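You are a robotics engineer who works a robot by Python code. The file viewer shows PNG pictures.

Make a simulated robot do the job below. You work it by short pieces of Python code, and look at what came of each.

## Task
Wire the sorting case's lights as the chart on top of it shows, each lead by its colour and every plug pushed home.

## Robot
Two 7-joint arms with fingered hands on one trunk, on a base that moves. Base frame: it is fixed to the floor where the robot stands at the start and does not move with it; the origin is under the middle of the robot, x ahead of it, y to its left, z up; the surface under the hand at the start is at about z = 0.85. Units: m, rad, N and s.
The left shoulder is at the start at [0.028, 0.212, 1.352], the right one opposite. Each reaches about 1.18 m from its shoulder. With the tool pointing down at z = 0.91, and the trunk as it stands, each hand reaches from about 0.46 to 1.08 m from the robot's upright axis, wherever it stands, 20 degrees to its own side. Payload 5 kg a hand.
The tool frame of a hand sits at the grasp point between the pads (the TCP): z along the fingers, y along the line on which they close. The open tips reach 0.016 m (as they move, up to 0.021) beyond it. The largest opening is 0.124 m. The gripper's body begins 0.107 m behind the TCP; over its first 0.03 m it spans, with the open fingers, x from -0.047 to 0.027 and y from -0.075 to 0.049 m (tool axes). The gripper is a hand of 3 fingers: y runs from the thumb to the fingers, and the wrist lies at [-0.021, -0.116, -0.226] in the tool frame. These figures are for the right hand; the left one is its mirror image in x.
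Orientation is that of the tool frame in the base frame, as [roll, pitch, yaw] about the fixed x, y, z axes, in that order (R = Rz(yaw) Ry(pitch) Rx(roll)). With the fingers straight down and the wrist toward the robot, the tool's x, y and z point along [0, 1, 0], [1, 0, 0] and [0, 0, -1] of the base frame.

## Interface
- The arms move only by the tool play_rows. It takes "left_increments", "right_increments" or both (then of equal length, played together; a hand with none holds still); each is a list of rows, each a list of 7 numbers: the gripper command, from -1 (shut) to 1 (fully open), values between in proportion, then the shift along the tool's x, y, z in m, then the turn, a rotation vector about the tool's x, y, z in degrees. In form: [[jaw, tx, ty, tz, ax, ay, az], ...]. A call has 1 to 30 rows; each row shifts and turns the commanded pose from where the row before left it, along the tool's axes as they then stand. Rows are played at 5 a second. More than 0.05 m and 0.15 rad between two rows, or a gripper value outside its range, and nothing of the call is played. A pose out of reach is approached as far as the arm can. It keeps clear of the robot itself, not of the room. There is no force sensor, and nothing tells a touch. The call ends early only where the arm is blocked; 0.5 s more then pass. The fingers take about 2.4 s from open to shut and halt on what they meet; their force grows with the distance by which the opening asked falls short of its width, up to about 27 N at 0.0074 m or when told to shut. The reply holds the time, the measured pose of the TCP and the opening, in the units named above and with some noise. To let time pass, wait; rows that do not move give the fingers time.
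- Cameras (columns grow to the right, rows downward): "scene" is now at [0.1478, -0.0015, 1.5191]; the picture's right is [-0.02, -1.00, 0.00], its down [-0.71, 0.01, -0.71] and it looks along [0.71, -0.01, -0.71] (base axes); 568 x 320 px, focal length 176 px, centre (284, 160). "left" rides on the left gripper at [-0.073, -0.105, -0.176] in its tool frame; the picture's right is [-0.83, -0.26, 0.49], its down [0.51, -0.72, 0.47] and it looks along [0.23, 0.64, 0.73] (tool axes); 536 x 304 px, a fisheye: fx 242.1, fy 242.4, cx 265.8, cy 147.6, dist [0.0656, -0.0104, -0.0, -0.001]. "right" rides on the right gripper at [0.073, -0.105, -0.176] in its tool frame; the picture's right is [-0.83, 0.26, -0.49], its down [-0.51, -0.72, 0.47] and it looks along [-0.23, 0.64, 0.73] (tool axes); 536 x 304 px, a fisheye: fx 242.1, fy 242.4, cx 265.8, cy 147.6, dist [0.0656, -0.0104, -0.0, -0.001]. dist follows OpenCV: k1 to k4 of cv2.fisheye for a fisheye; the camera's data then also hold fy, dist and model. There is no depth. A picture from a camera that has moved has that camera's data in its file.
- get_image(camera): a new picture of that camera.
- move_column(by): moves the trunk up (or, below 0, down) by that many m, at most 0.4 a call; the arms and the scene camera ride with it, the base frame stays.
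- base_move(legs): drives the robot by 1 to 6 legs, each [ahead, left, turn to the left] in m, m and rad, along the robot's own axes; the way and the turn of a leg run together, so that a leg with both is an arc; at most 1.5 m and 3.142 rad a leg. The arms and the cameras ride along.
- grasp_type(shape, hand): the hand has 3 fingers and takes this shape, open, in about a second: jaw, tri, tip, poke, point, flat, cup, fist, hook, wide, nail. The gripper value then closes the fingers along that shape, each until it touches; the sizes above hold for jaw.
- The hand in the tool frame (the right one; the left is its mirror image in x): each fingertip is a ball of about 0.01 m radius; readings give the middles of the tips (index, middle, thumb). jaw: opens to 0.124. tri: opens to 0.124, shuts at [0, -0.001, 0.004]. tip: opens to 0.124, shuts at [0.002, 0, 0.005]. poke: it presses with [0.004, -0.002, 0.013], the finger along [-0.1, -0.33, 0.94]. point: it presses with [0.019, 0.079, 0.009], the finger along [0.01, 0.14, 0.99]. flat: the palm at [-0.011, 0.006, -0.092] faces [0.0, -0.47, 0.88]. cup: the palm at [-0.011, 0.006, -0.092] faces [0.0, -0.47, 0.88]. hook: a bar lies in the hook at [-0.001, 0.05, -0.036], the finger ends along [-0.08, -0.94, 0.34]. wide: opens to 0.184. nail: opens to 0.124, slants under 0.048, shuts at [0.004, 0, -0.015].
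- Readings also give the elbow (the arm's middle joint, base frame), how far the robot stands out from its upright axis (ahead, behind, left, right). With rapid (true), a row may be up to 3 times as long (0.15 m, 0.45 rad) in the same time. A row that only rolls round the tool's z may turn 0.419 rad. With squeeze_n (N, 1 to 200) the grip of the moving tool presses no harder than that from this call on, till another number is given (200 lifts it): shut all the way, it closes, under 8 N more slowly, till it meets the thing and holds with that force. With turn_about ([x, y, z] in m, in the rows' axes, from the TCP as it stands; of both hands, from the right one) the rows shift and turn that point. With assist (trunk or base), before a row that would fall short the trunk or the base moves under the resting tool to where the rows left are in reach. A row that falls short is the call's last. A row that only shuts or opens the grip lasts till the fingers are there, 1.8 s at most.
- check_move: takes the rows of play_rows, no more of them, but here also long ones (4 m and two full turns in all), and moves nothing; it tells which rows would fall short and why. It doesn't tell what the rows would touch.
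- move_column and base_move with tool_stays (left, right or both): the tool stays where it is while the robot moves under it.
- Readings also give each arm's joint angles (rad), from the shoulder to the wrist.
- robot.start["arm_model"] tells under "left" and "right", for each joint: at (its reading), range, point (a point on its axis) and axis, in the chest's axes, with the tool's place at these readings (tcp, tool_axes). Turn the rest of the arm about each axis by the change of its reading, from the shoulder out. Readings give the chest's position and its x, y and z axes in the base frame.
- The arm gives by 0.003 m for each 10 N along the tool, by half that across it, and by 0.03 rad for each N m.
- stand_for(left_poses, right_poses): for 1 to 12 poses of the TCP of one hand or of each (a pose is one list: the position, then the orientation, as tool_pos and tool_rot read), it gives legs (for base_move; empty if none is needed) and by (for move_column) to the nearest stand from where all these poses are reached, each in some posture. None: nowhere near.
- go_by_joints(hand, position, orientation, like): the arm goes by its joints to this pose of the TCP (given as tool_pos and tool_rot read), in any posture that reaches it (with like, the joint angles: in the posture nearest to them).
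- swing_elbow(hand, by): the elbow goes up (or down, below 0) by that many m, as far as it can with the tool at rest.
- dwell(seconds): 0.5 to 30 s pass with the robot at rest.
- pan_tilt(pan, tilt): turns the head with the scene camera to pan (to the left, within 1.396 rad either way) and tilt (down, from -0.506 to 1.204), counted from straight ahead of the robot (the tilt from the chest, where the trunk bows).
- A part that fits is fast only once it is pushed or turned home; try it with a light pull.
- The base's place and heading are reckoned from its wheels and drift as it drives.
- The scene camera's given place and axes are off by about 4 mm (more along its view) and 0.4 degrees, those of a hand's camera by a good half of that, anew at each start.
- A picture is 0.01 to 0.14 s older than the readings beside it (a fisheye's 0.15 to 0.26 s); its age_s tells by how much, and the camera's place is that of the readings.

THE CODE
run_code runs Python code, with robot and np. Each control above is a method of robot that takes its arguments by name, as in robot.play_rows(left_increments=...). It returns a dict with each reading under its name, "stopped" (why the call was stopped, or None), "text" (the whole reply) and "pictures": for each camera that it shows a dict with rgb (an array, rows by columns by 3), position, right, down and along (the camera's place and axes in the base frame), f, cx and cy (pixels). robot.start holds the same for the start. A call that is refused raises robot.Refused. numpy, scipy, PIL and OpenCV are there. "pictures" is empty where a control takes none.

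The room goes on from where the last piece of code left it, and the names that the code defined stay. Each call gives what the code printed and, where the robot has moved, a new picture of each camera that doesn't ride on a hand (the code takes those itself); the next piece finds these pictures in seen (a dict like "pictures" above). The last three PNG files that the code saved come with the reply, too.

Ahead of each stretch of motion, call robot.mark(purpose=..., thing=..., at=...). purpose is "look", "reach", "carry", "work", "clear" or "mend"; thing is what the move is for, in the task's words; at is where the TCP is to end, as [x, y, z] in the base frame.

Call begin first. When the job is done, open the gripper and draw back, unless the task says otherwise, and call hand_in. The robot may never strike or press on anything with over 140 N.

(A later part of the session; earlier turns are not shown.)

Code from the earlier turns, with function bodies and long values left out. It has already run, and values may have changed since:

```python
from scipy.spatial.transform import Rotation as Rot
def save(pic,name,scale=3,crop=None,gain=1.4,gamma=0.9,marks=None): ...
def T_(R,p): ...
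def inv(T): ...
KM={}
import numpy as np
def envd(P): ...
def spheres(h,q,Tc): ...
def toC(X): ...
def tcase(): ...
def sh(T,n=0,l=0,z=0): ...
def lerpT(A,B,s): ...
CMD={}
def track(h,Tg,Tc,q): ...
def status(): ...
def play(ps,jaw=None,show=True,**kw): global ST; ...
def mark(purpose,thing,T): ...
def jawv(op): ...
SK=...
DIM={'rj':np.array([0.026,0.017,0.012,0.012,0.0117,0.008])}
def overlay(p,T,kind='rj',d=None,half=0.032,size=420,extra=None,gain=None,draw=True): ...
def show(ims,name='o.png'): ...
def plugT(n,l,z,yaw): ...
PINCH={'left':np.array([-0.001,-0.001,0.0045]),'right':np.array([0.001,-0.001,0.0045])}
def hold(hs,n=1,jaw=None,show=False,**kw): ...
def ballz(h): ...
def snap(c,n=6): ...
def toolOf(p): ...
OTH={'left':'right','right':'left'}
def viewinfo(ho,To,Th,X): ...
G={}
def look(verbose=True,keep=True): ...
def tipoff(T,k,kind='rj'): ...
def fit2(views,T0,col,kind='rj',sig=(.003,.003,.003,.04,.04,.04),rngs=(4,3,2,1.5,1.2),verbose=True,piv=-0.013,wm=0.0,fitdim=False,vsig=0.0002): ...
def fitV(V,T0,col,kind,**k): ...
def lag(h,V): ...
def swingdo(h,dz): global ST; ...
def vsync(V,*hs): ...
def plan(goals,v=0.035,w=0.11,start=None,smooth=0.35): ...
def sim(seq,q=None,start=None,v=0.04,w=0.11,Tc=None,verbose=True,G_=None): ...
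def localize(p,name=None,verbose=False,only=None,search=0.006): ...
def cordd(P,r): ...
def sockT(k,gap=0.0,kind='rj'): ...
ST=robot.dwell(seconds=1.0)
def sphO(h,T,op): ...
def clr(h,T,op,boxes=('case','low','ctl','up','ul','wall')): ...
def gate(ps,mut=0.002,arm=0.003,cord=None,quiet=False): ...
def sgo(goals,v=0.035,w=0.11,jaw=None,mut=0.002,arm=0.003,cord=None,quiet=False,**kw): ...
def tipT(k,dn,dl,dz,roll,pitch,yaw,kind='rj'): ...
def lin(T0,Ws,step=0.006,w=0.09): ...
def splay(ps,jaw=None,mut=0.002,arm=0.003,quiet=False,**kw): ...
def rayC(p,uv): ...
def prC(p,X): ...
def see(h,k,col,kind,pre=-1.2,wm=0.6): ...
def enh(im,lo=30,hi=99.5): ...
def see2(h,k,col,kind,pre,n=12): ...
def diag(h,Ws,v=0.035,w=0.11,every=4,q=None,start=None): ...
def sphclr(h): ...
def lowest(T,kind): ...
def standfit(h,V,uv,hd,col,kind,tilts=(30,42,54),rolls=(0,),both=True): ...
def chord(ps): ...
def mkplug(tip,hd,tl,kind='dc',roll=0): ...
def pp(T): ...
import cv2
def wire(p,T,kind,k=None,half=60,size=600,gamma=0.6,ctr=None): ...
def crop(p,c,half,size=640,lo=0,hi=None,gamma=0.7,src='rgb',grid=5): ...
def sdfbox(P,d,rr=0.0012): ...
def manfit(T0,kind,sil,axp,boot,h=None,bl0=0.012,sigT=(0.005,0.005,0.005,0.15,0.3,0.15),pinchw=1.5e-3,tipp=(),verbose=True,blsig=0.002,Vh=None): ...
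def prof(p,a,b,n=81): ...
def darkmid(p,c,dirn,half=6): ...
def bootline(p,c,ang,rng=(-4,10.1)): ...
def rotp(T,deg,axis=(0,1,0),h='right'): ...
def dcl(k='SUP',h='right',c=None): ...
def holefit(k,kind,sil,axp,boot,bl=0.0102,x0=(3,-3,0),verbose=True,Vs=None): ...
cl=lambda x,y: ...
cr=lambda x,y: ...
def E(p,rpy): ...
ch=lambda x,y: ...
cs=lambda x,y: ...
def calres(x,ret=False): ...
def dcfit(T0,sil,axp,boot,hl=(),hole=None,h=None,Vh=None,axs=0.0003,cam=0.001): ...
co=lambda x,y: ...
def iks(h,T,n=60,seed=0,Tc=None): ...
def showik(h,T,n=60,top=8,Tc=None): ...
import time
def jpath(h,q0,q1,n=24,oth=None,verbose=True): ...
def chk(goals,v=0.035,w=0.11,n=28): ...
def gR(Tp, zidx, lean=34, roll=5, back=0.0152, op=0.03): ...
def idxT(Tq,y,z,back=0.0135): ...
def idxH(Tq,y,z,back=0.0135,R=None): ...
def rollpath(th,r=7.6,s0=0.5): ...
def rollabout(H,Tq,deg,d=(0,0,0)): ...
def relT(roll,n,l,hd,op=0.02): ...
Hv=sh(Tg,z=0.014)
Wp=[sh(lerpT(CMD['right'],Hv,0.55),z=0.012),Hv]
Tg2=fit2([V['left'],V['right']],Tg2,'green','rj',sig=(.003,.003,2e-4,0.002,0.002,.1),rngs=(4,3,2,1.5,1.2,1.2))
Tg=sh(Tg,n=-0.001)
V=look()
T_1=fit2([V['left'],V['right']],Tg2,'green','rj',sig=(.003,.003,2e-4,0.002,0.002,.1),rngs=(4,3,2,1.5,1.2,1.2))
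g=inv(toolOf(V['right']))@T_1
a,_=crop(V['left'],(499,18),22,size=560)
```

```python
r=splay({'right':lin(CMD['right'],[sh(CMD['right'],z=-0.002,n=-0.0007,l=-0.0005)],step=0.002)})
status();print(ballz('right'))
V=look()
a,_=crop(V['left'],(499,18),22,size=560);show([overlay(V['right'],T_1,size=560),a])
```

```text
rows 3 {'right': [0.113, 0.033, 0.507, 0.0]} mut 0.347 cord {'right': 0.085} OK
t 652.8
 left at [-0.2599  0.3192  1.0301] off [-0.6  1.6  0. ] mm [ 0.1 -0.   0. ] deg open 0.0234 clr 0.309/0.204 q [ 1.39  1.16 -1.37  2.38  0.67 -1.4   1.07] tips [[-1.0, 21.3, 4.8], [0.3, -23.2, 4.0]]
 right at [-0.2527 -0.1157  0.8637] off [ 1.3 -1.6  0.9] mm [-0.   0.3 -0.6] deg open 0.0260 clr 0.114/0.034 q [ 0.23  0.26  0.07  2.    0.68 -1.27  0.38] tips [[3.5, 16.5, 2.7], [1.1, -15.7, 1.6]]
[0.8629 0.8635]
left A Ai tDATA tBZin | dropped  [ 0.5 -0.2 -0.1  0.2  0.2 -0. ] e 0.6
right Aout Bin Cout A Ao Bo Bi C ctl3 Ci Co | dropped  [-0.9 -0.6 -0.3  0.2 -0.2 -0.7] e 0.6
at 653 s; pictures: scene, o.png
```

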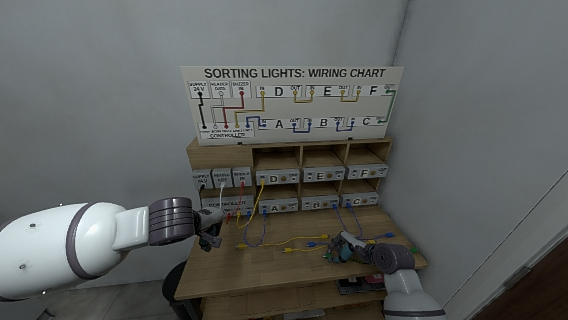

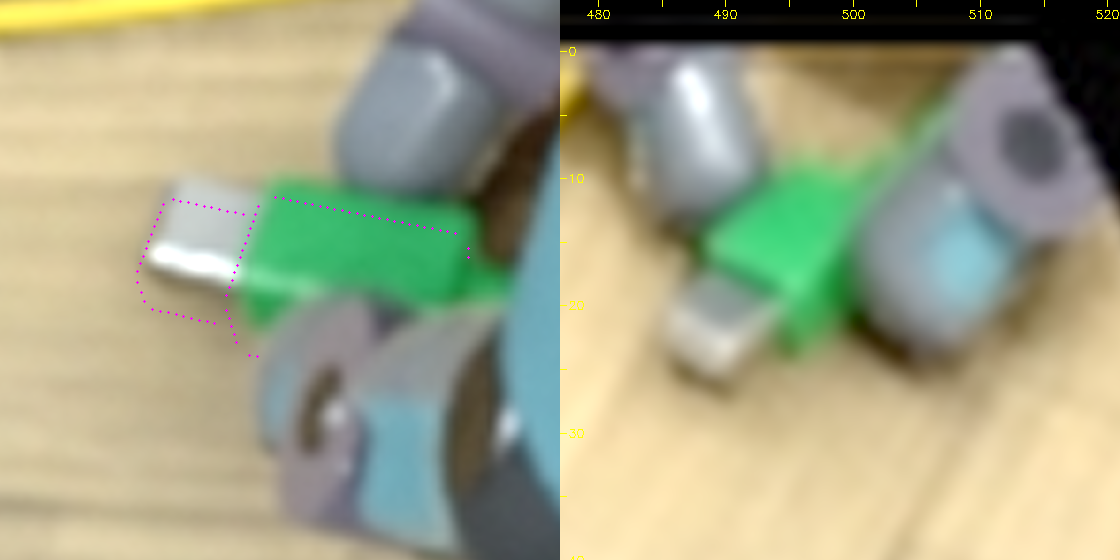

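```python
mark('reach','the green lead',CMD['right'])
hold(['right'],1,jaw={'right':-1},squeeze_n=20)
status();print(ballz('right'))
V=look()
T_2=fit2([V['left'],V['right']],sh(T_1,n=0.003),'green','rj',sig=(.003,.003,5e-4,0.08,0.03,.1),rngs=(4,3,2,1.5,1.2,1.2))
g=inv(toolOf(V['right']))@T_2;print('pinch in plug',((inv(g)@np.r_[PINCH['right'],1])[:3]*1e3).round(1))
a,_=crop(V['left'],(499,18),22,size=560);show([overlay(V['right'],T_2,size=560),a])
```

```text
t 653.7
 left at [-0.2597  0.3168  1.0313] off [-0.4 -0.8  1.2] mm [ 0.1 -0.   0. ] deg open 0.0234 clr 0.309/0.204 q [ 1.39  1.16 -1.37  2.38  0.67 -1.4   1.07] tips [[-1.0, 21.3, 4.8], [0.3, -23.2, 4.0]]
 right at [-0.2529 -0.1165  0.8634] off [ 1.1 -2.5  0.6] mm [ 0.2  0.2 -0.3] deg open 0.0223 clr 0.113/0.033 q [ 0.23  0.26  0.07  2.    0.68 -1.28  0.38] tips [[4.0, 15.0, 2.8], [2.7, -14.7, 2.2]]
[0.8627 0.8637]
left A Ai tDATA tBZin | dropped  [ 0.1  0.6  0.2 -0.2  0.1 -0.1] e 0.6
right Aout Bin Cout A Ao Bo Bi C ctl3 Ci Co | dropped  [-0.5  0.2 -0.7  0.  -0.3 -0.4] e 0.5
plug [-0.2494 -0.0968  0.8577] rpy [-1.1 -0.1 79.2] d [-0.8  0.9 -0.1] sd [0.2 0.3 0.4] [3.  1.4 1. ] n [12, 30] mad px 0.15 
pinch in plug [-15.7   2.    3. ]
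at 654 s; pictures: scene, o.png
```

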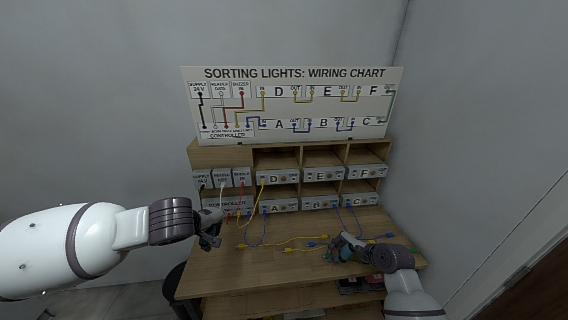

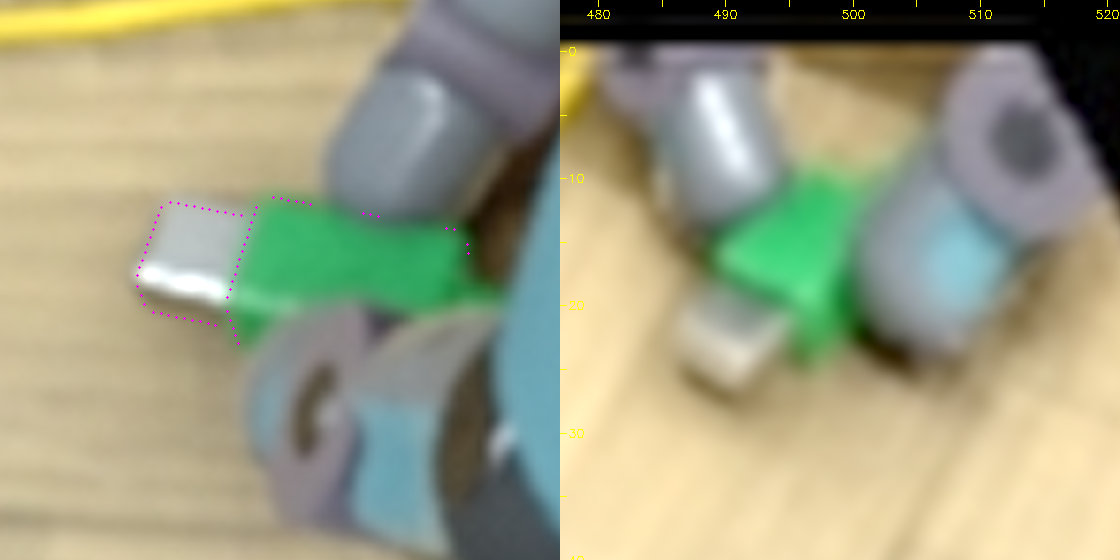

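```python
G['right']=g.copy()
mark('carry','the green lead',sh(CMD['right'],z=0.025))
r=splay({'right':lin(CMD['right'],[sh(CMD['right'],z=0.006),sh(CMD['right'],z=0.024,l=-0.008)],step=[0.003,0.006])})
status()
V=look()
T_2=fit2([V['left'],V['right']],toolOf(V['right'])@G['right'],'green','rj',sig=(.002,.002,.002,0.08,0.08,.08),rngs=(4,3,2,1.5,1.2,1.2))
g=inv(toolOf(V['right']))@T_2;print('pinch in plug',((inv(g)@np.r_[PINCH['right'],1])[:3]*1e3).round(1));print(g.round(3))
a,_=crop(V['left'],(503,10),22,size=560);show([overlay(V['right'],T_2,size=560),a])
```

```text
rows 8 {'right': [0.113, 0.033, 0.481, 0.0]} mut 0.346 cord {'right': 0.085} OK
t 655.5
 left at [-0.2593  0.3182  1.0298] off [-0.   0.6 -0.3] mm [ 0.1 -0.   0. ] deg open 0.0234 clr 0.309/0.204 q [ 1.39  1.16 -1.37  2.38  0.67 -1.4   1.07] tips [[-1.0, 21.3, 4.8], [0.3, -23.2, 4.0]]
 right at [-0.2521 -0.1236  0.8851] off [ 1.9 -1.5 -1.7] mm [ 0.2  0.1 -0.2] deg open 0.0181 clr 0.134/0.054 q [ 0.25  0.28  0.08  2.02  0.69 -1.32  0.4 ] tips [[3.3, 16.4, 3.4], [0.5, -15.4, 3.4]]
left A tDATA tBZin | dropped  [-0.1  0.  -0.4 -0.  -0.   0.1] e 0.7
right Aout Bin Cout A Ao Bo Bi C ctl3 Ci Co | dropped  [-0.8  0.7  0.4 -0.2 -1.7  0.4] e 0.6
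plug [-0.2495 -0.1053  0.8762] rpy [-1.8  2.4 80.1] d [-0.9  0.5 -1.3] sd [0.3 0.5 0.8] [2.8 2.3 1.2] n [9, 38] mad px 0.15 
pinch in plug [-14.9   1.4   4.3]
[[ 0.803 -0.069  0.592  0.011]
 [-0.03  -0.997 -0.075  0.   ]
 [ 0.595  0.042 -0.802  0.017]
 [ 0.     0.     0.     1.   ]]
at 656 s; pictures: scene, o.png
```

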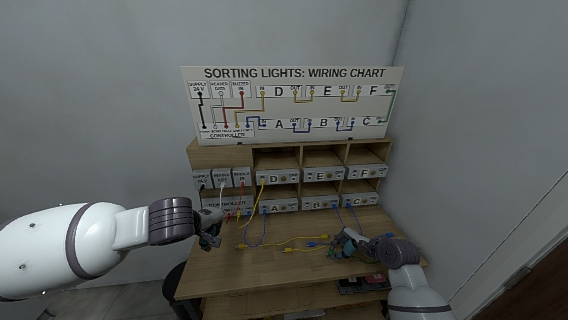

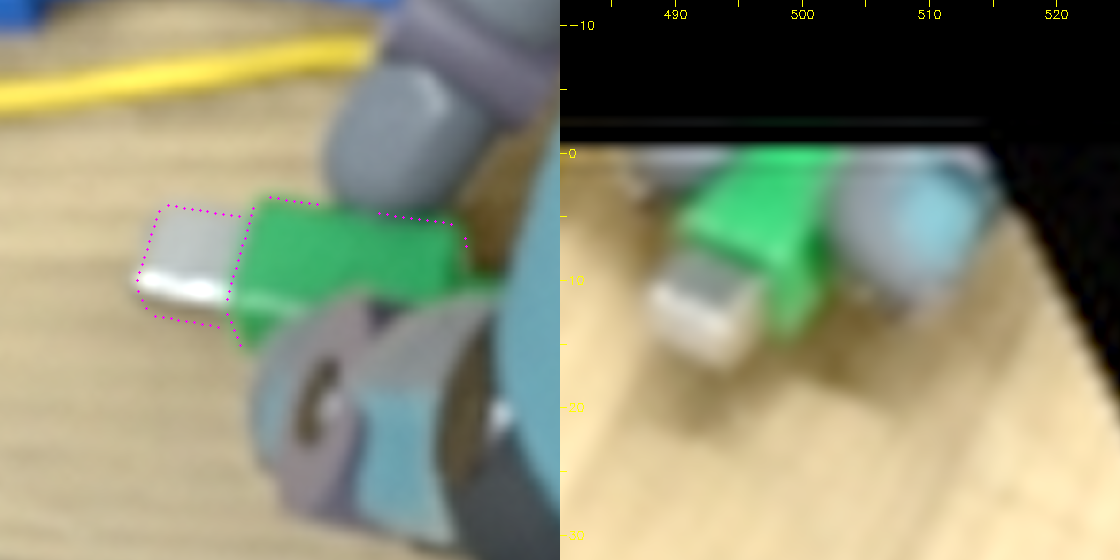

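```python
G['right']=g.copy()
def obsfind(ho,hh,Th,qh,X,box,yaws,n=6000,seed=0,top=4,extra=(),leans=(-35,35),rolls=(-30,30),mutmin=0.025,q0=None):
    rng=np.random.default_rng(seed);Tc=tcase();_,Ph,rh=spheres(hh,qh,Tc);Pf,rf=sphO(hh,Th,0.014)
    Pb=np.vstack([Ph[:10],Pf]+[np.array(e[:3])[None] for e in extra]);rb=np.r_[rh[:10],rf,[e[3] for e in extra]]
    ch=(Th@np.array([0.073*(1 if hh=='right' else -1),-0.105,-0.176,1]))[:3];dh=(ch-X)/np.linalg.norm(ch-X)
    sx=1 if ho=='right' else -1;lo=np.array([b[0] for b in box]+[yaws[0],leans[0],rolls[0]]);hi=np.array([b[1] for b in box]+[yaws[1],leans[1],rolls[1]])
    def mk(x):return E(x[:3],(180+x[5],x[4],x[3]))
    def cost(x,det=False):
        To=mk(x);c=(To@np.array([0.073*sx,-0.105,-0.176,1]))[:3];d=c-X;D=np.linalg.norm(d);d/=D
        t=np.clip((Pb-X)@d,0.003,D);los=(np.linalg.norm(X+t[:,None]*d-Pb,axis=1)-rb).min()
        if los<0 and not det:return 50-los*100
        vi=viewinfo(ho,To,Th,X);Po,ro=sphO(ho,To,0.024);Po=np.vstack([Po,(To@np.array([-0.021*sx,-0.116,-0.226,1]))[:3]]);ro=np.r_[ro,0.055]
        mut=(np.linalg.norm(Po[:,None]-Pb[None],axis=2)-ro[:,None]-rb[None]).min();env=(envd(Po)-ro).min();cd=cordd(Po,ro)
        ind=np.linalg.norm(np.cross(d,dh));uv=vi['uv'];rad=np.linalg.norm(uv-[266,148])
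        J=D*10/max(ind,0.2)*(1+0.25*(rad/250)**2)+max(0,0.005-los)*400+max(0,30-vi['free'])*0.3+max(0,mutmin-mut)*200+max(0,0.025-env)*200+max(0,0.015-cd)*200+max(0,0.3+d[0])*8+((x[4]/40)**2+(x[5]/30)**2)*0.15
        if det:return dict(J=round(J,2),D=round(D,3),dir=d.round(2),los=round(los,4),uv=uv.round(),free=round(float(vi['free'])),mut=round(mut,3),env=round(env,3),cord=round(float(cd),3),ind=round(ind,2))
        return J
    xs=lo+(hi-lo)*rng.random((n,6));cs_=np.array([cost(x) for x in xs]);out=[]
    for i in np.argsort(cs_)[:top*2]:
        x,c=xs[i],cs_[i];s=0.08
        for it in range(250):
            y=np.clip(x+(hi-lo)*s*rng.standard_normal(6),lo,hi);cy=cost(y)
            if cy<c:x,c=y,cy
            s*=0.992
        To=mk(x);q=np.array(ST[ho+'_joint angles']) if q0 is None else q0.copy()
        for T in lin(CMD[ho],[To],0.04,0.12)[1:]:q,e=track(ho,T,Tc,q)
        _,P,r_=spheres(ho,q,Tc);mut=(np.linalg.norm(P[:,None]-Ph[None],axis=2)-r_[:,None]-rh[None]).min()
        out.append((c+max(0,0.015-mut)*200+e*300,To,cost(x,True),round(e,4),round(mut,3),round(min((q-KM[ho]['lo']).min(),(KM[ho]['hi']-q).min()),2)))
    out.sort(key=lambda o:o[0])
    for o in out[:top]:print(round(o[0],2),pp(o[1]),o[2],'ik',o[3],'mut',o[4],'lim',o[5])
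    return [o[1] for o in out[:top]]
Hin=sockT('Cout',0.002,'rj')@inv(G['right']);print(pp(Hin),np.round(clr('right',sockT('Cout',-0.012,'rj')@inv(G['right']),0.014),4))
qh=np.array([0.72,0.4,-0.1,1.42,-0.2,-1.27,1.7])
for _ in range(3):qh,e=track('right',Hin,tcase(),qh)
print(qh.round(2),spheres('right',qh,tcase())[1][:10].round(2))
ex=[(-0.003,-0.39,0.912,0.011),(-0.012,-0.296,0.897,0.012),(-0.03,-0.296,0.897,0.008),(-0.012,-0.22,0.897,0.012)]
X=np.array([-0.004,*SK['Cout']])
t0=time.time();cands=obsfind('left','right',Hin,qh,X,[(-0.32,-0.05),(-0.3,0.1),(0.9,1.15)],(0,140),n=5000,extra=ex);print(time.time()-t0)
```

```text
(array([-0.032, -0.44 ,  0.904]), array([-175.,  -36.,   -5.])) [ 0.0027 14.      0.037 ]
[ 0.72  0.38 -0.07  1.41 -0.17 -1.29  1.72] [[-0.75 -0.14  1.22]
 [-0.68 -0.2   1.11]
 [-0.61 -0.27  0.98]
 [-0.5  -0.29  1.  ]
 [-0.39 -0.3   1.03]
 [-0.34 -0.31  1.04]
 [-0.27 -0.32  1.06]
 [-0.19 -0.37  1.1 ]
 [-0.17 -0.3   1.06]
 [-0.16 -0.36  1.04]]
6.14 (array([-0.05 , -0.179,  0.921]), array([151., -35.,   8.])) {'J': np.float64(6.14), 'D': np.float64(0.465), 'dir': array([-0.4 ,  0.9 ,  0.14]), 'los': np.float64(0.0053), 'uv': array([277., 124.]), 'free': 31, 'mut': np.float64(0.029), 'env': np.float64(0.034), 'cord': 0.022, 'ind': np.float64(0.79)} ik 0.0 mut 0.095 lim 0.68
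6.27 (array([-0.05 , -0.17 ,  0.903]), array([150., -17.,  11.])) {'J': np.float64(6.24), 'D': np.float64(0.469), 'dir': array([-0.38,  0.91,  0.17]), 'los': np.float64(0.0059), 'uv': array([274., 115.]), 'free': 34, 'mut': np.float64(0.025), 'env': np.float64(0.027), 'cord': 0.017, 'ind': np.float64(0.78)} ik 0.0001 mut 0.119 lim 0.58
6.36 (array([-0.05 , -0.213,  0.924]), array([150.,  -6.,  17.])) {'J': np.float64(6.35), 'D': np.float64(0.431), 'dir': array([-0.41,  0.87,  0.28]), 'los': np.float64(0.0049), 'uv': array([287., 126.]), 'free': 38, 'mut': np.float64(0.026), 'env': np.float64(0.034), 'cord': 0.015, 'ind': np.float64(0.7)} ik 0.0 mut 0.092 lim 0.43
6.38 (array([-0.054, -0.165,  0.902]), array([150., -10.,  16.])) {'J': np.float64(6.38), 'D': np.float64(0.469), 'dir': array([-0.39,  0.9 ,  0.2 ]), 'los': np.float64(0.0055), 'uv': array([282., 107.]), 'free': 44, 'mut': np.float64(0.029), 'env': np.float64(0.025), 'cord': 0.021, 'ind': np.float64(0.76)} ik 0.0 mut 0.126 lim 0.61
9.569823026657104
at 656 s; pictures: none, as the robot has not moved
```

```python
c2=obsfind('left','right',Hin,qh,X,[(-0.32,-0.04),(-0.36,0.0),(0.89,1.15)],(-30,140),n=14000,extra=ex,leans=(-60,50),rolls=(-70,50),seed=1,top=5,mutmin=0.02)
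```

```text
4.92 (array([-0.052, -0.308,  0.95 ]), array([125., -49.,  12.])) {'J': np.float64(4.92), 'D': np.float64(0.352), 'dir': array([-0.42,  0.91,  0.02]), 'los': np.float64(0.0055), 'uv': array([324., 196.]), 'free': 43, 'mut': np.float64(0.022), 'env': np.float64(0.027), 'cord': 0.027, 'ind': np.float64(0.86)} ik 0.0 mut 0.024 lim 0.36
5.05 (array([-0.04 , -0.312,  0.975]), array([119., -60.,  13.])) {'J': np.float64(5.05), 'D': np.float64(0.341), 'dir': array([-0.33,  0.94,  0.04]), 'los': np.float64(0.008), 'uv': array([350., 191.]), 'free': 69, 'mut': np.float64(0.02), 'env': np.float64(0.025), 'cord': 0.052, 'ind': np.float64(0.86)} ik 0.0 mut 0.022 lim 0.3
5.13 (array([-0.114, -0.307,  0.938]), array([145., -60., -29.])) {'J': np.float64(5.13), 'D': np.float64(0.367), 'dir': array([-0.31,  0.95,  0.05]), 'los': np.float64(0.0086), 'uv': array([304., 272.]), 'free': 31, 'mut': np.float64(0.021), 'env': np.float64(0.037), 'cord': 0.024, 'ind': np.float64(0.85)} ik 0.0 mut 0.023 lim 0.39
5.27 (array([-0.044, -0.272,  0.944]), array([126., -29.,  12.])) {'J': np.float64(5.27), 'D': np.float64(0.385), 'dir': array([-0.41,  0.91,  0.08]), 'los': np.float64(0.0056), 'uv': array([316., 188.]), 'free': 38, 'mut': np.float64(0.02), 'env': np.float64(0.026), 'cord': 0.017, 'ind': np.float64(0.83)} ik 0.0 mut 0.053 lim 0.46
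5.29 (array([-0.102, -0.295,  0.947]), array([133., -60., -14.])) {'J': np.float64(5.29), 'D': np.float64(0.377), 'dir': array([-0.32,  0.95,  0.02]), 'los': np.float64(0.0084), 'uv': array([317., 254.]), 'free': 33, 'mut': np.float64(0.02), 'env': np.float64(0.027), 'cord': 0.031, 'ind': np.float64(0.87)} ik 0.0 mut 0.022 lim 0.42
at 656 s; pictures: none, as the robot has not moved
```

```python
def viaP(h,p,hd,pit=0):
    T=plugT(p[0],p[1],p[2],hd);T[:3,:3]=T[:3,:3]@Rot.from_euler('y',pit,degrees=True).as_matrix();return T@inv(G[h])
PC=sockT('Cout',0.010,'rj')@inv(G['right'])
Rw=[viaP('right',(-0.225,-0.065,0.915),78),viaP('right',(-0.13,-0.12,0.95),62),viaP('right',(-0.075,-0.29,0.958),34),viaP('right',(-0.055,-0.41,0.93),8),sh(PC,n=-0.012,z=0.006,l=0.002),PC]
OL=sh(cands[0],z=0.004)
print(viewinfo('left',OL,Hin,X))
Lw=[E((-0.26,0.25,1.04),(178,-10,70)),E((-0.25,0.08,1.03),(168,-18,48)),E((-0.16,-0.08,0.99),(157,-28,22)),sh(OL,n=-0.025,l=0.02,z=0.025),OL]
pr=plan({'right':Rw},0.025,0.1)['right'];pl=plan({'left':Lw},0.03,0.1)['left'];print(len(pr),len(pl))
k=max(0,len(pr)-len(pl)+4);pl=[pl[0]]*k+pl;pr=pr+[pr[-1]]*(len(pl)-len(pr))
ps={'right':pr,'left':pl};gate(ps)
q=diag('right',Rw,0.025,0.1,every=4)
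r=chk({'right':Rw});r=chk({'left':Lw})
```

```text
{'uv': array([278.56189859, 125.00824401]), 'free': np.float64(31.80259895324707), 'los': np.float64(0.00574750281953223), 'dist': np.float64(0.46599046060698557), 'dir': array([-0.40349662,  0.90197862,  0.15370443])}
29 28
rows 33 {'right': [0.084, 0.003, 0.47, 0.0], 'left': [0.072, 0.053, 0.129, 0.0]} mut 0.092 cord {'right': 0.051, 'left': 0.026} OK
0 [-0.25 -0.12  0.89] [ 0.25  0.27  0.08  2.03  0.68 -1.32  0.41] j4 0.48 arm 0.137 elb [-0.8  -0.2   0.89]
4 [-0.24 -0.1   0.91] [ 0.29  0.25  0.06  2.04  0.65 -1.37  0.47] j4 0.47 arm 0.154 elb [-0.77 -0.19  0.89]
8 [-0.18 -0.11  0.94] [ 0.42  0.2   0.05  1.99  0.51 -1.4   0.62] j4 0.53 arm 0.143 elb [-0.71 -0.17  0.9 ]
12 [-0.13 -0.18  0.96] [ 0.5   0.17  0.1   1.91  0.34 -1.39  0.76] j2 0.58 arm 0.135 elb [-0.67 -0.17  0.91]
16 [-0.1  -0.26  0.96] [ 0.56  0.17  0.17  1.83  0.18 -1.37  0.89] j2 0.57 arm 0.131 elb [-0.65 -0.18  0.92]
20 [-0.08 -0.35  0.95] [ 0.61  0.15  0.23  1.73 -0.05 -1.32  1.08] j2 0.55 arm 0.110 elb [-0.63 -0.17  0.93]
24 [-0.06 -0.43  0.92] [ 0.69  0.12  0.27  1.55 -0.33 -1.26  1.33] j2 0.52 arm 0.093 elb [-0.59 -0.16  0.94]
28 [-0.04 -0.44  0.9 ] [ 0.73  0.11  0.28  1.44 -0.4  -1.21  1.41] j2 0.51 arm 0.084 elb [-0.57 -0.16  0.95]
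every row is in reach
right fingertips at the last pose, as now bent (base frame): [[0.929, -0.416, 0.899], [0.87, -0.408, 0.951], [0.924, -0.385, 0.901]]
every row is in reach
left fingertips at the last pose, as now bent (base frame): [[0.879, -0.164, 0.928], [0.855, -0.117, 0.971], [0.882, -0.123, 0.913]]
at 656 s; pictures: scene
```

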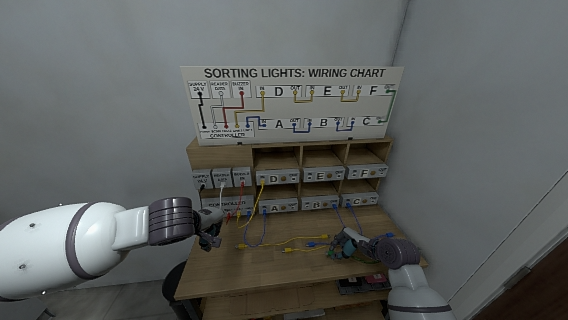

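```python
mark('carry','the green lead',PC)
r=splay(ps,squeeze_n=22)
status();print(toC(ST['right_elbow']).round(3),sphclr('right'),sphclr('left'))
V=look();vsync(V)
T=fitV(V,toolOf(V['right'])@G['right'],'green','rj',rngs=(5,4,3,2,1.5,1.2),sig=(0.003,0.002,0.002,0.05,0.08,0.08),wm=0.6);print('tip-socket',tipoff(T,'Cout','rj'),'in hand',((inv(toolOf(V['right']))@T)[:3,3]*1e3).round(1))
show([overlay(V['right'],T,size=560,half=0.04),overlay(V['left'],T,size=560,half=0.04)])
save(V['right'],'r.png',2);save(V['left'],'l.png',2)
```

```text
rows 33 {'right': [0.084, 0.003, 0.47, 0.0], 'left': [0.072, 0.053, 0.129, 0.0]} mut 0.092 cord {'right': 0.051, 'left': 0.026} OK
t 663.0
 left at [-0.0516 -0.1791  0.9253] off [-1.6  0.1  0.5] mm [-0.1 -0.1 -0.1] deg open 0.0234 clr 0.072/0.054 q [ 1.49  0.28 -1.75  1.31  0.31 -0.03  0.39] tips [[-1.0, 21.3, 4.8], [0.3, -23.2, 4.0]]
 right at [-0.038  -0.4409  0.9031] off [ 2.4 -1.3 -1.1] mm [ 0.4 -0.  -0.2] deg open 0.0135 clr 0.086/0.003 q [ 0.71  0.24  0.12  1.43 -0.28 -1.25  1.55] tips [[2.9, 16.0, 4.6], [1.5, -16.1, 2.9]]
[-0.595 -0.212  0.956] [302. 264. 213. 152.  88.  86. 128.  88. 125.  94.] [452. 355. 250. 214. 140. 114. 116. 121.  72.  82.]
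left  | dropped  [0. 0. 0. 0. 0. 0.] e 0.0
right cCout | dropped  [-1.5  0.8 -0.2 -0.2 -0.2  0. ] e 0.9
sync left [-2.  -0.1  1. ] [-0.1  -0.09 -0.08]; sync right [ 2.1 -0.2 -1.6] [ 0.43 -0.06 -0.15]; 
plug [-0.0192 -0.4395  0.8966] rpy [-0.4 -4.3 -1.3] d [0.7 0.8 0.2] sd [0.4 0.5 0.9] [2.5 2.3 1.3] n [7, 40] mad px 0.11 
tip-socket [-7.26  0.11  0.49] in hand [11.8 -0.2 16.2]
at 663 s; pictures: scene, o.png, r.png, l.png
```

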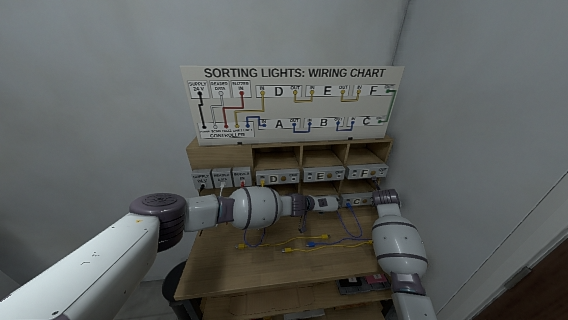

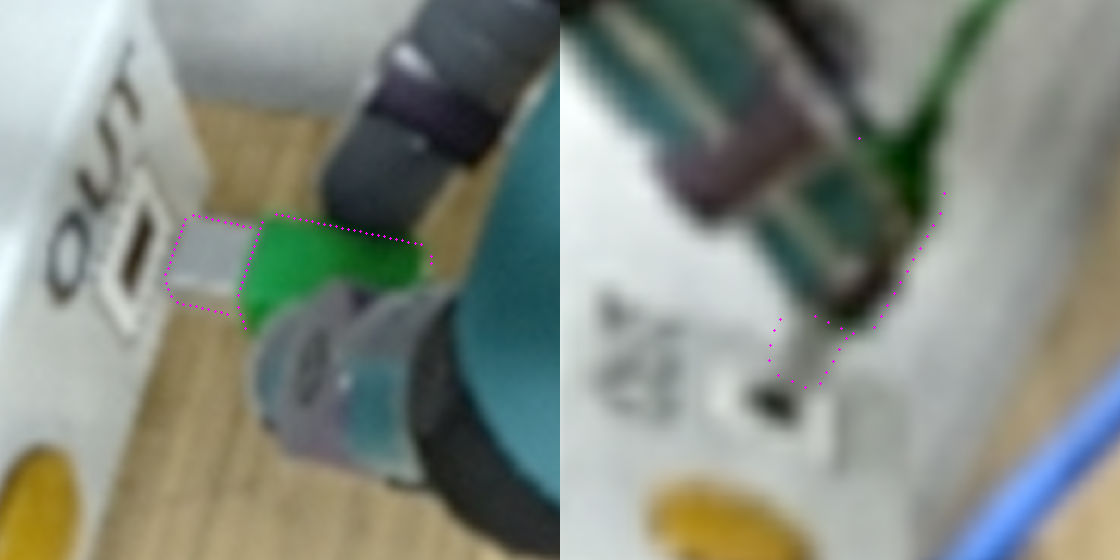

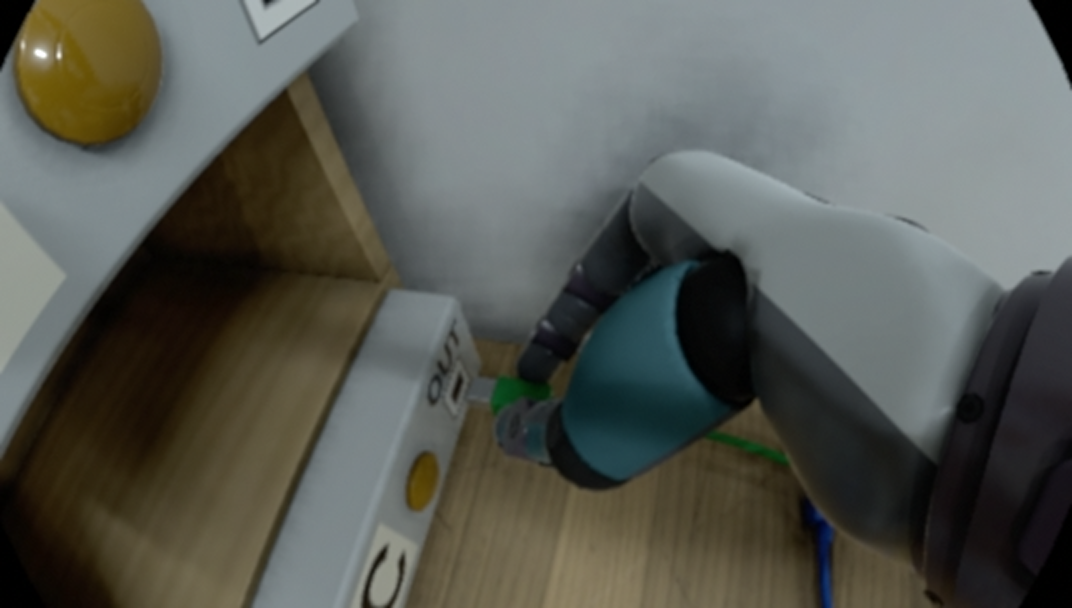

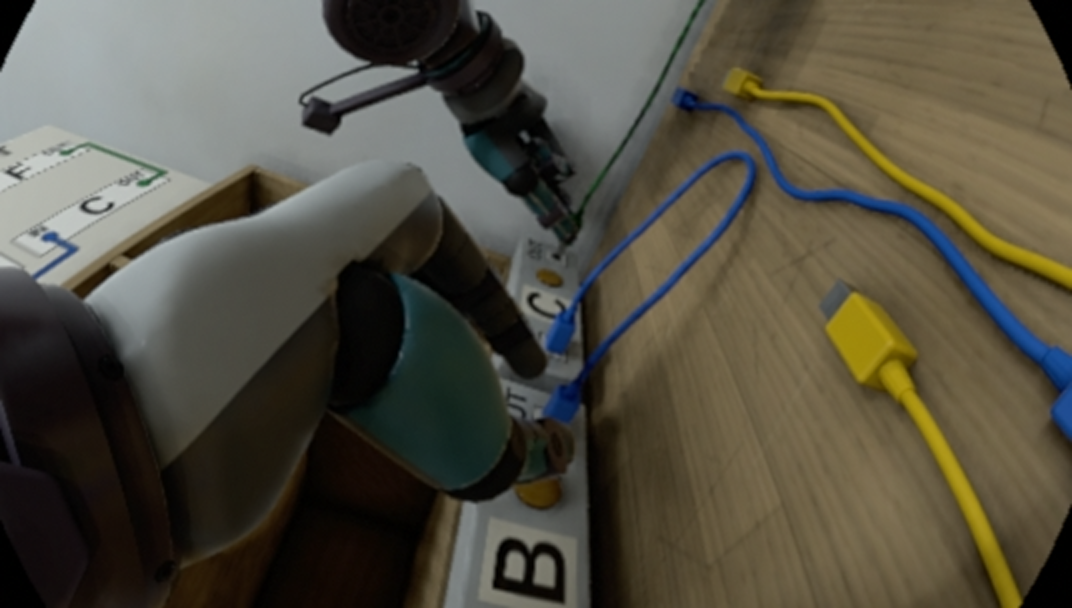

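```python
S2=snap('scene',16)
a,_=crop(S2,(400,255),60,size=660,gamma=0.6);b,_=crop(V['left'],(335,45),60,size=660);show([a,b])
for uv in [(700/2,5/2),(660/2,85/2),(610/2,170/2)]:
    o,d=rayC(V['left'],np.array(uv));t=(-0.44-o[1])/d[1];print((o+t*d).round(3))
```

```text
[-0.259 -0.44   0.875]
[-0.184 -0.44   0.877]
[-0.098 -0.44   0.885]
at 663 s; pictures: o.png
```

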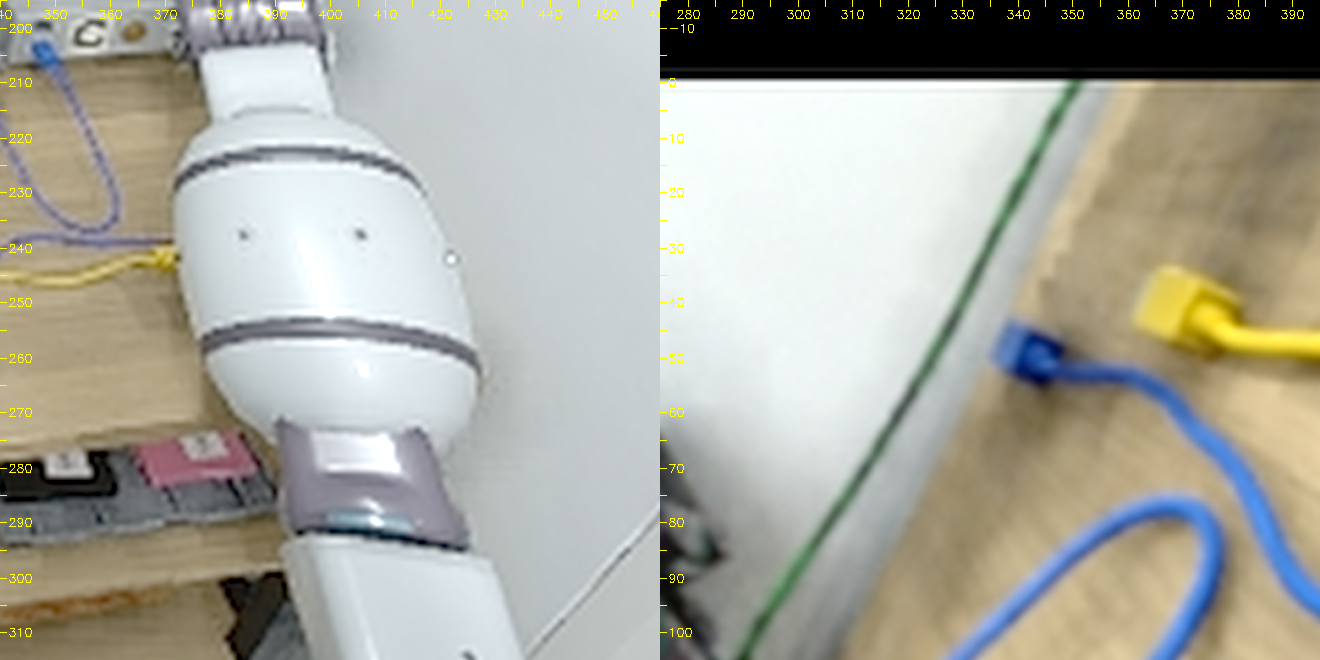

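```python
def wire2(p,T,k,half=20,size=620,gamma=0.7,ctr=None,plug=True,kind='rj'):
    d=DIM[kind];c=prC(p,np.array([-0.008,*SK[k]]) if ctr is None else ctr)[0];im,M=crop(p,c,half,size=size,gamma=gamma)
    def ln(a,b,col,TT):
        u=prC(p,np.array([a,b])@TT[:3,:3].T+TT[:3,3])*M[0,0]+M[:,2];cv2.line(im,tuple((u[0]*16).astype(int)),tuple((u[1]*16).astype(int)),col,1,cv2.LINE_AA,4)
    def box(x0,x1,y,z,col,TT):
        cs=[(y,z),(y,-z),(-y,-z),(-y,z)]
        for i in range(4):
            a,b=cs[i],cs[(i+1)%4];ln((x0,*a),(x1,*a),col,TT);ln((x0,*a),(x0,*b),col,TT);ln((x1,*a),(x1,*b),col,TT)
    if plug: box(0,-d[0],d[1]/2,d[2]/2,(255,0,255),T);box(0,d[3],d[4]/2,d[5]/2,(255,90,0),T)
    S=T_(np.eye(3),[0,*SK[k]]);box(0,0,0.0062,0.0044,(0,200,255),S)
    return im
V={h:localize(snap(h,16)) for h in ('left','right')}
show([wire2(V['right'],T,'Cout',24),wire2(V['left'],T,'Cout',14)]);show([wire2(V['right'],T,'Cout',24,plug=False),wire2(V['left'],T,'Cout',14,plug=False)],'w.png')
```

```text
at 663 s; pictures: o.png, w.png
```

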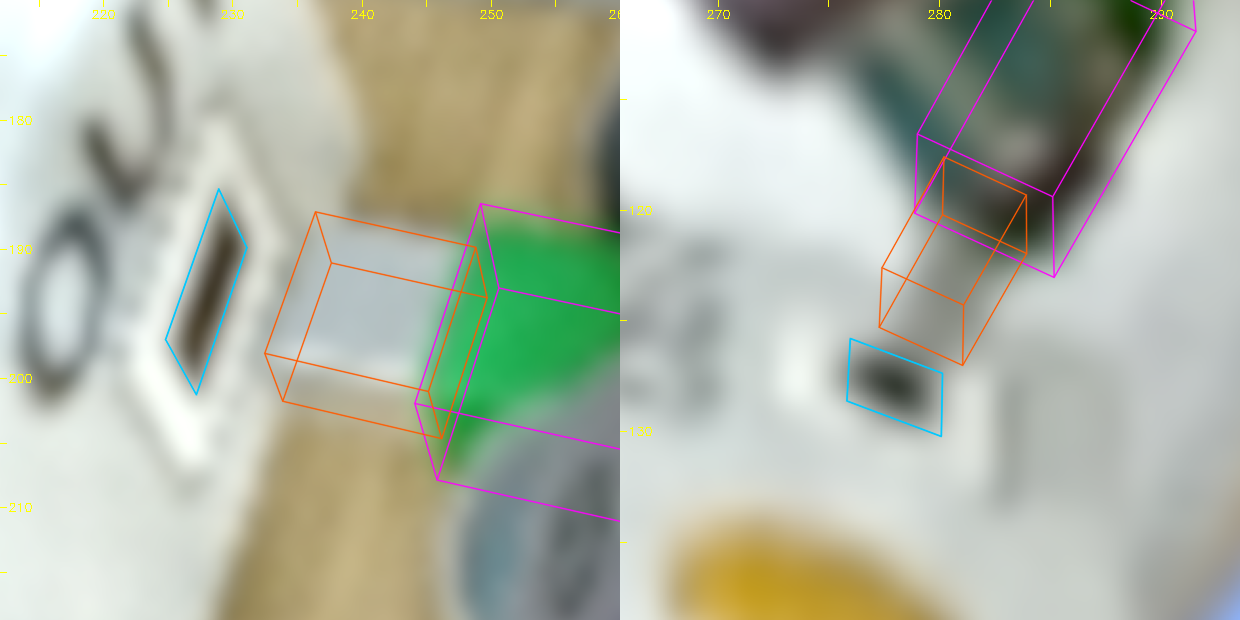

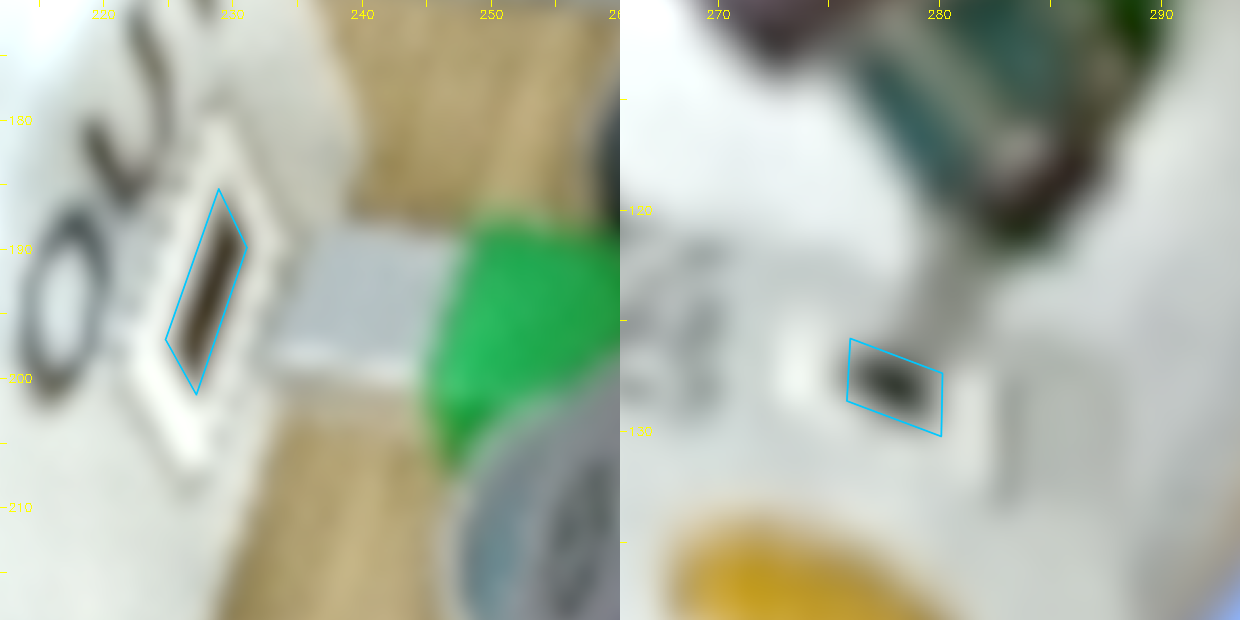

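```python
est=(-7.3,0.1,0.5,-0.4,-3.7,-1.2)
H=tipT('Cout',-2,0,0.1,0,0,0)@inv(tipT('Cout',*est))@CMD['right']
mark('carry','the green lead',H)
r=splay({'right':lin(CMD['right'],[H],step=0.0025,w=0.03)},mut=0.002)
status()
def two(h,k,T0,col,sig=(0.002,0.0015,0.0015,0.04,0.05,0.06),hf=(24,14)):
    V={x:localize(snap(x,16)) for x in ('left','right')}
    T=fitV(V,T0,col,'rj',rngs=(3,2,1.5,1.2,1.2),sig=sig,wm=0.6);print('tip-socket',tipoff(T,k,'rj'),'lag',lag(h,V),'in hand',((inv(toolOf(V[h]))@T)[:3,3]*1e3).round(1))
    show([wire2(V[h],T,k,hf[0]),wire2(V[OTH[h]],T,k,hf[1])]);show([wire2(V[h],T,k,hf[0],plug=False),wire2(V[OTH[h]],T,k,hf[1],plug=False)],'w.png');return T,V
T,V=two('right','Cout',tipT('Cout',-2,0,0,0,0,0),'green')
```

```text
rows 4 {'right': [0.081, 0.0, 0.641, 0.0]} mut 0.098 cord {'right': 0.091} OK
t 663.8
 left at [-0.0514 -0.1793  0.9253] off [ 0.6 -0.  -0.4] mm [-0.  0.  0.] deg open 0.0234 clr 0.072/0.053 q [ 1.49  0.28 -1.75  1.31  0.31 -0.03  0.39] tips [[-1.0, 21.3, 4.8], [0.3, -23.2, 4.0]]
 right at [-0.0311 -0.441   0.9039] off [ 1.6 -0.4 -0.3] mm [-0.1  0.1  0.1] deg open 0.0135 clr 0.082/0.000 q [ 0.75  0.25  0.11  1.39 -0.27 -1.3   1.5 ] tips [[2.9, 16.0, 4.6], [1.5, -16.1, 2.9]]
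plug [-0.0133 -0.4398  0.8983] rpy [-0.3 -3.8  1.8] d [ 0.7 -0.3  0.5] sd [0.4 0.5 0.9] [2.2 1.8 1.2] n [8, 43] mad px 0.09 
tip-socket [-1.35  0.45  2.14] lag [ 0.6 -1.1 -0.5] in hand [12.8 -1.6 14.8]
at 664 s; pictures: scene, o.png, w.png
```

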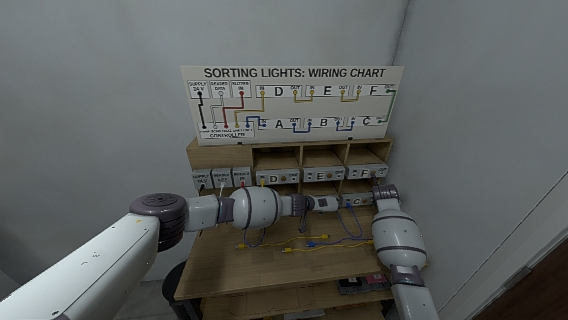

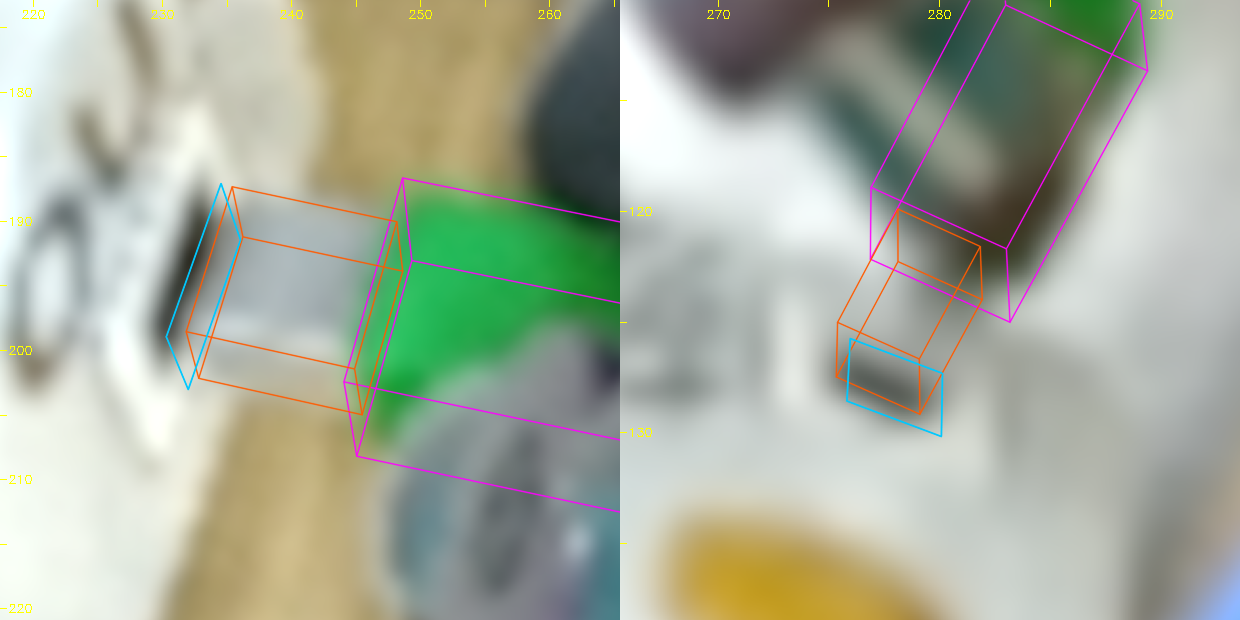

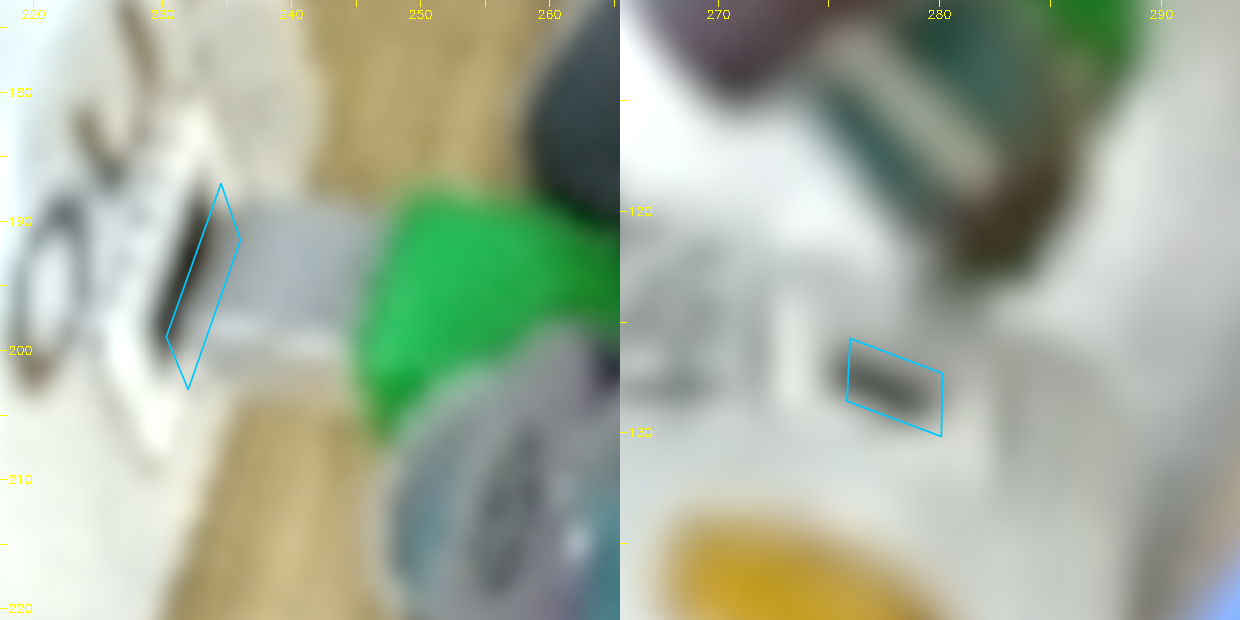

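```python
p=V['left'];ims=[]
for e in ((-2.5,0,0,0,0,0),(-2.5,0,1.9,0,-4,0)):
    Tt=tipT('Cout',*e);im=wire2(p,Tt,'Cout',half=24,ctr=np.array([-0.03,*SK['Cout']]),gamma=0.6)
    c=prC(p,np.array([-0.03,*SK['Cout']]))[0];s=620/48
    for x in np.arange(-0.026,-0.07,-0.002):
        u=(prC(p,(Tt@np.array([x,0,0,1]))[:3])[0]-c)*s+310;cv2.circle(im,(int(u[0]),int(u[1])),1,(255,0,0),-1)
    ims.append(im)
show(ims)
```

```text
at 664 s; pictures: o.png
```

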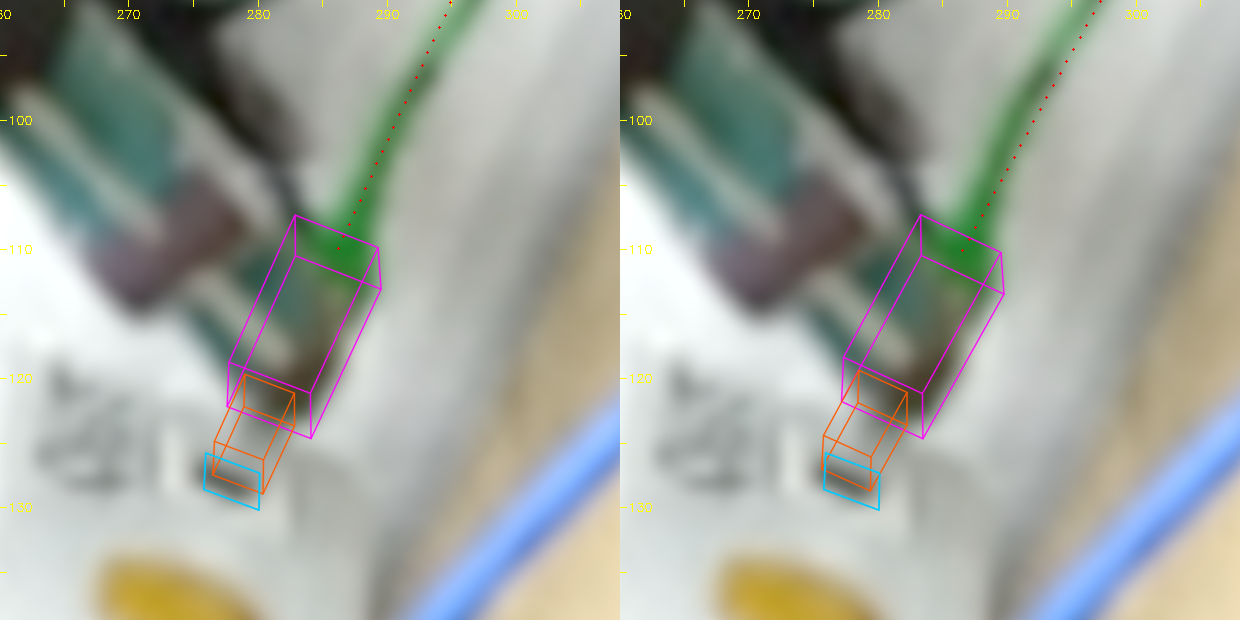

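```python
W=[sh(CMD['right'],n=0.0015,z=0.0003),sh(CMD['right'],n=0.0063,z=0.0002)]
mark('work','the green lead',W[-1])
r=play({'right':lin(CMD['right'],W,step=0.0016,w=0.03)},show=False)
status()
def two2(h,k,Tt,hf=(24,24),c2=-0.025):
    V={x:localize(snap(x,14)) for x in ('left','right')};print('lag',lag(h,V))
    show([wire2(V[h],Tt,k,hf[0],plug=False),wire2(V[OTH[h]],Tt,k,hf[1],ctr=np.array([c2,*SK[k]]),gamma=0.6)]);return V
V=two2('right','Cout',tipT('Cout',3.5,0,0,0,0,0))
```

```text
t 665.3
 left at [-0.0527 -0.1794  0.9254] off [-0.7 -0.1 -0.3] mm [ 0.1 -0.1  0.1] deg open 0.0234 clr 0.073/0.054 q [ 1.49  0.28 -1.75  1.31  0.31 -0.03  0.39] tips [[-1.0, 21.3, 4.8], [0.3, -23.2, 4.0]]
 right at [-0.0286 -0.4421  0.9058] off [-2.2 -1.5  1.4] mm [-0.3  0.2  0.1] deg open 0.0136 clr 0.081/-0.001 q [ 0.76  0.25  0.1   1.38 -0.28 -1.3   1.51] tips [[3.3, 15.2, 4.2], [1.7, -14.4, 2.4]]
lag [-3.2 -1.3  0.9]
at 665 s; pictures: scene, o.png
```

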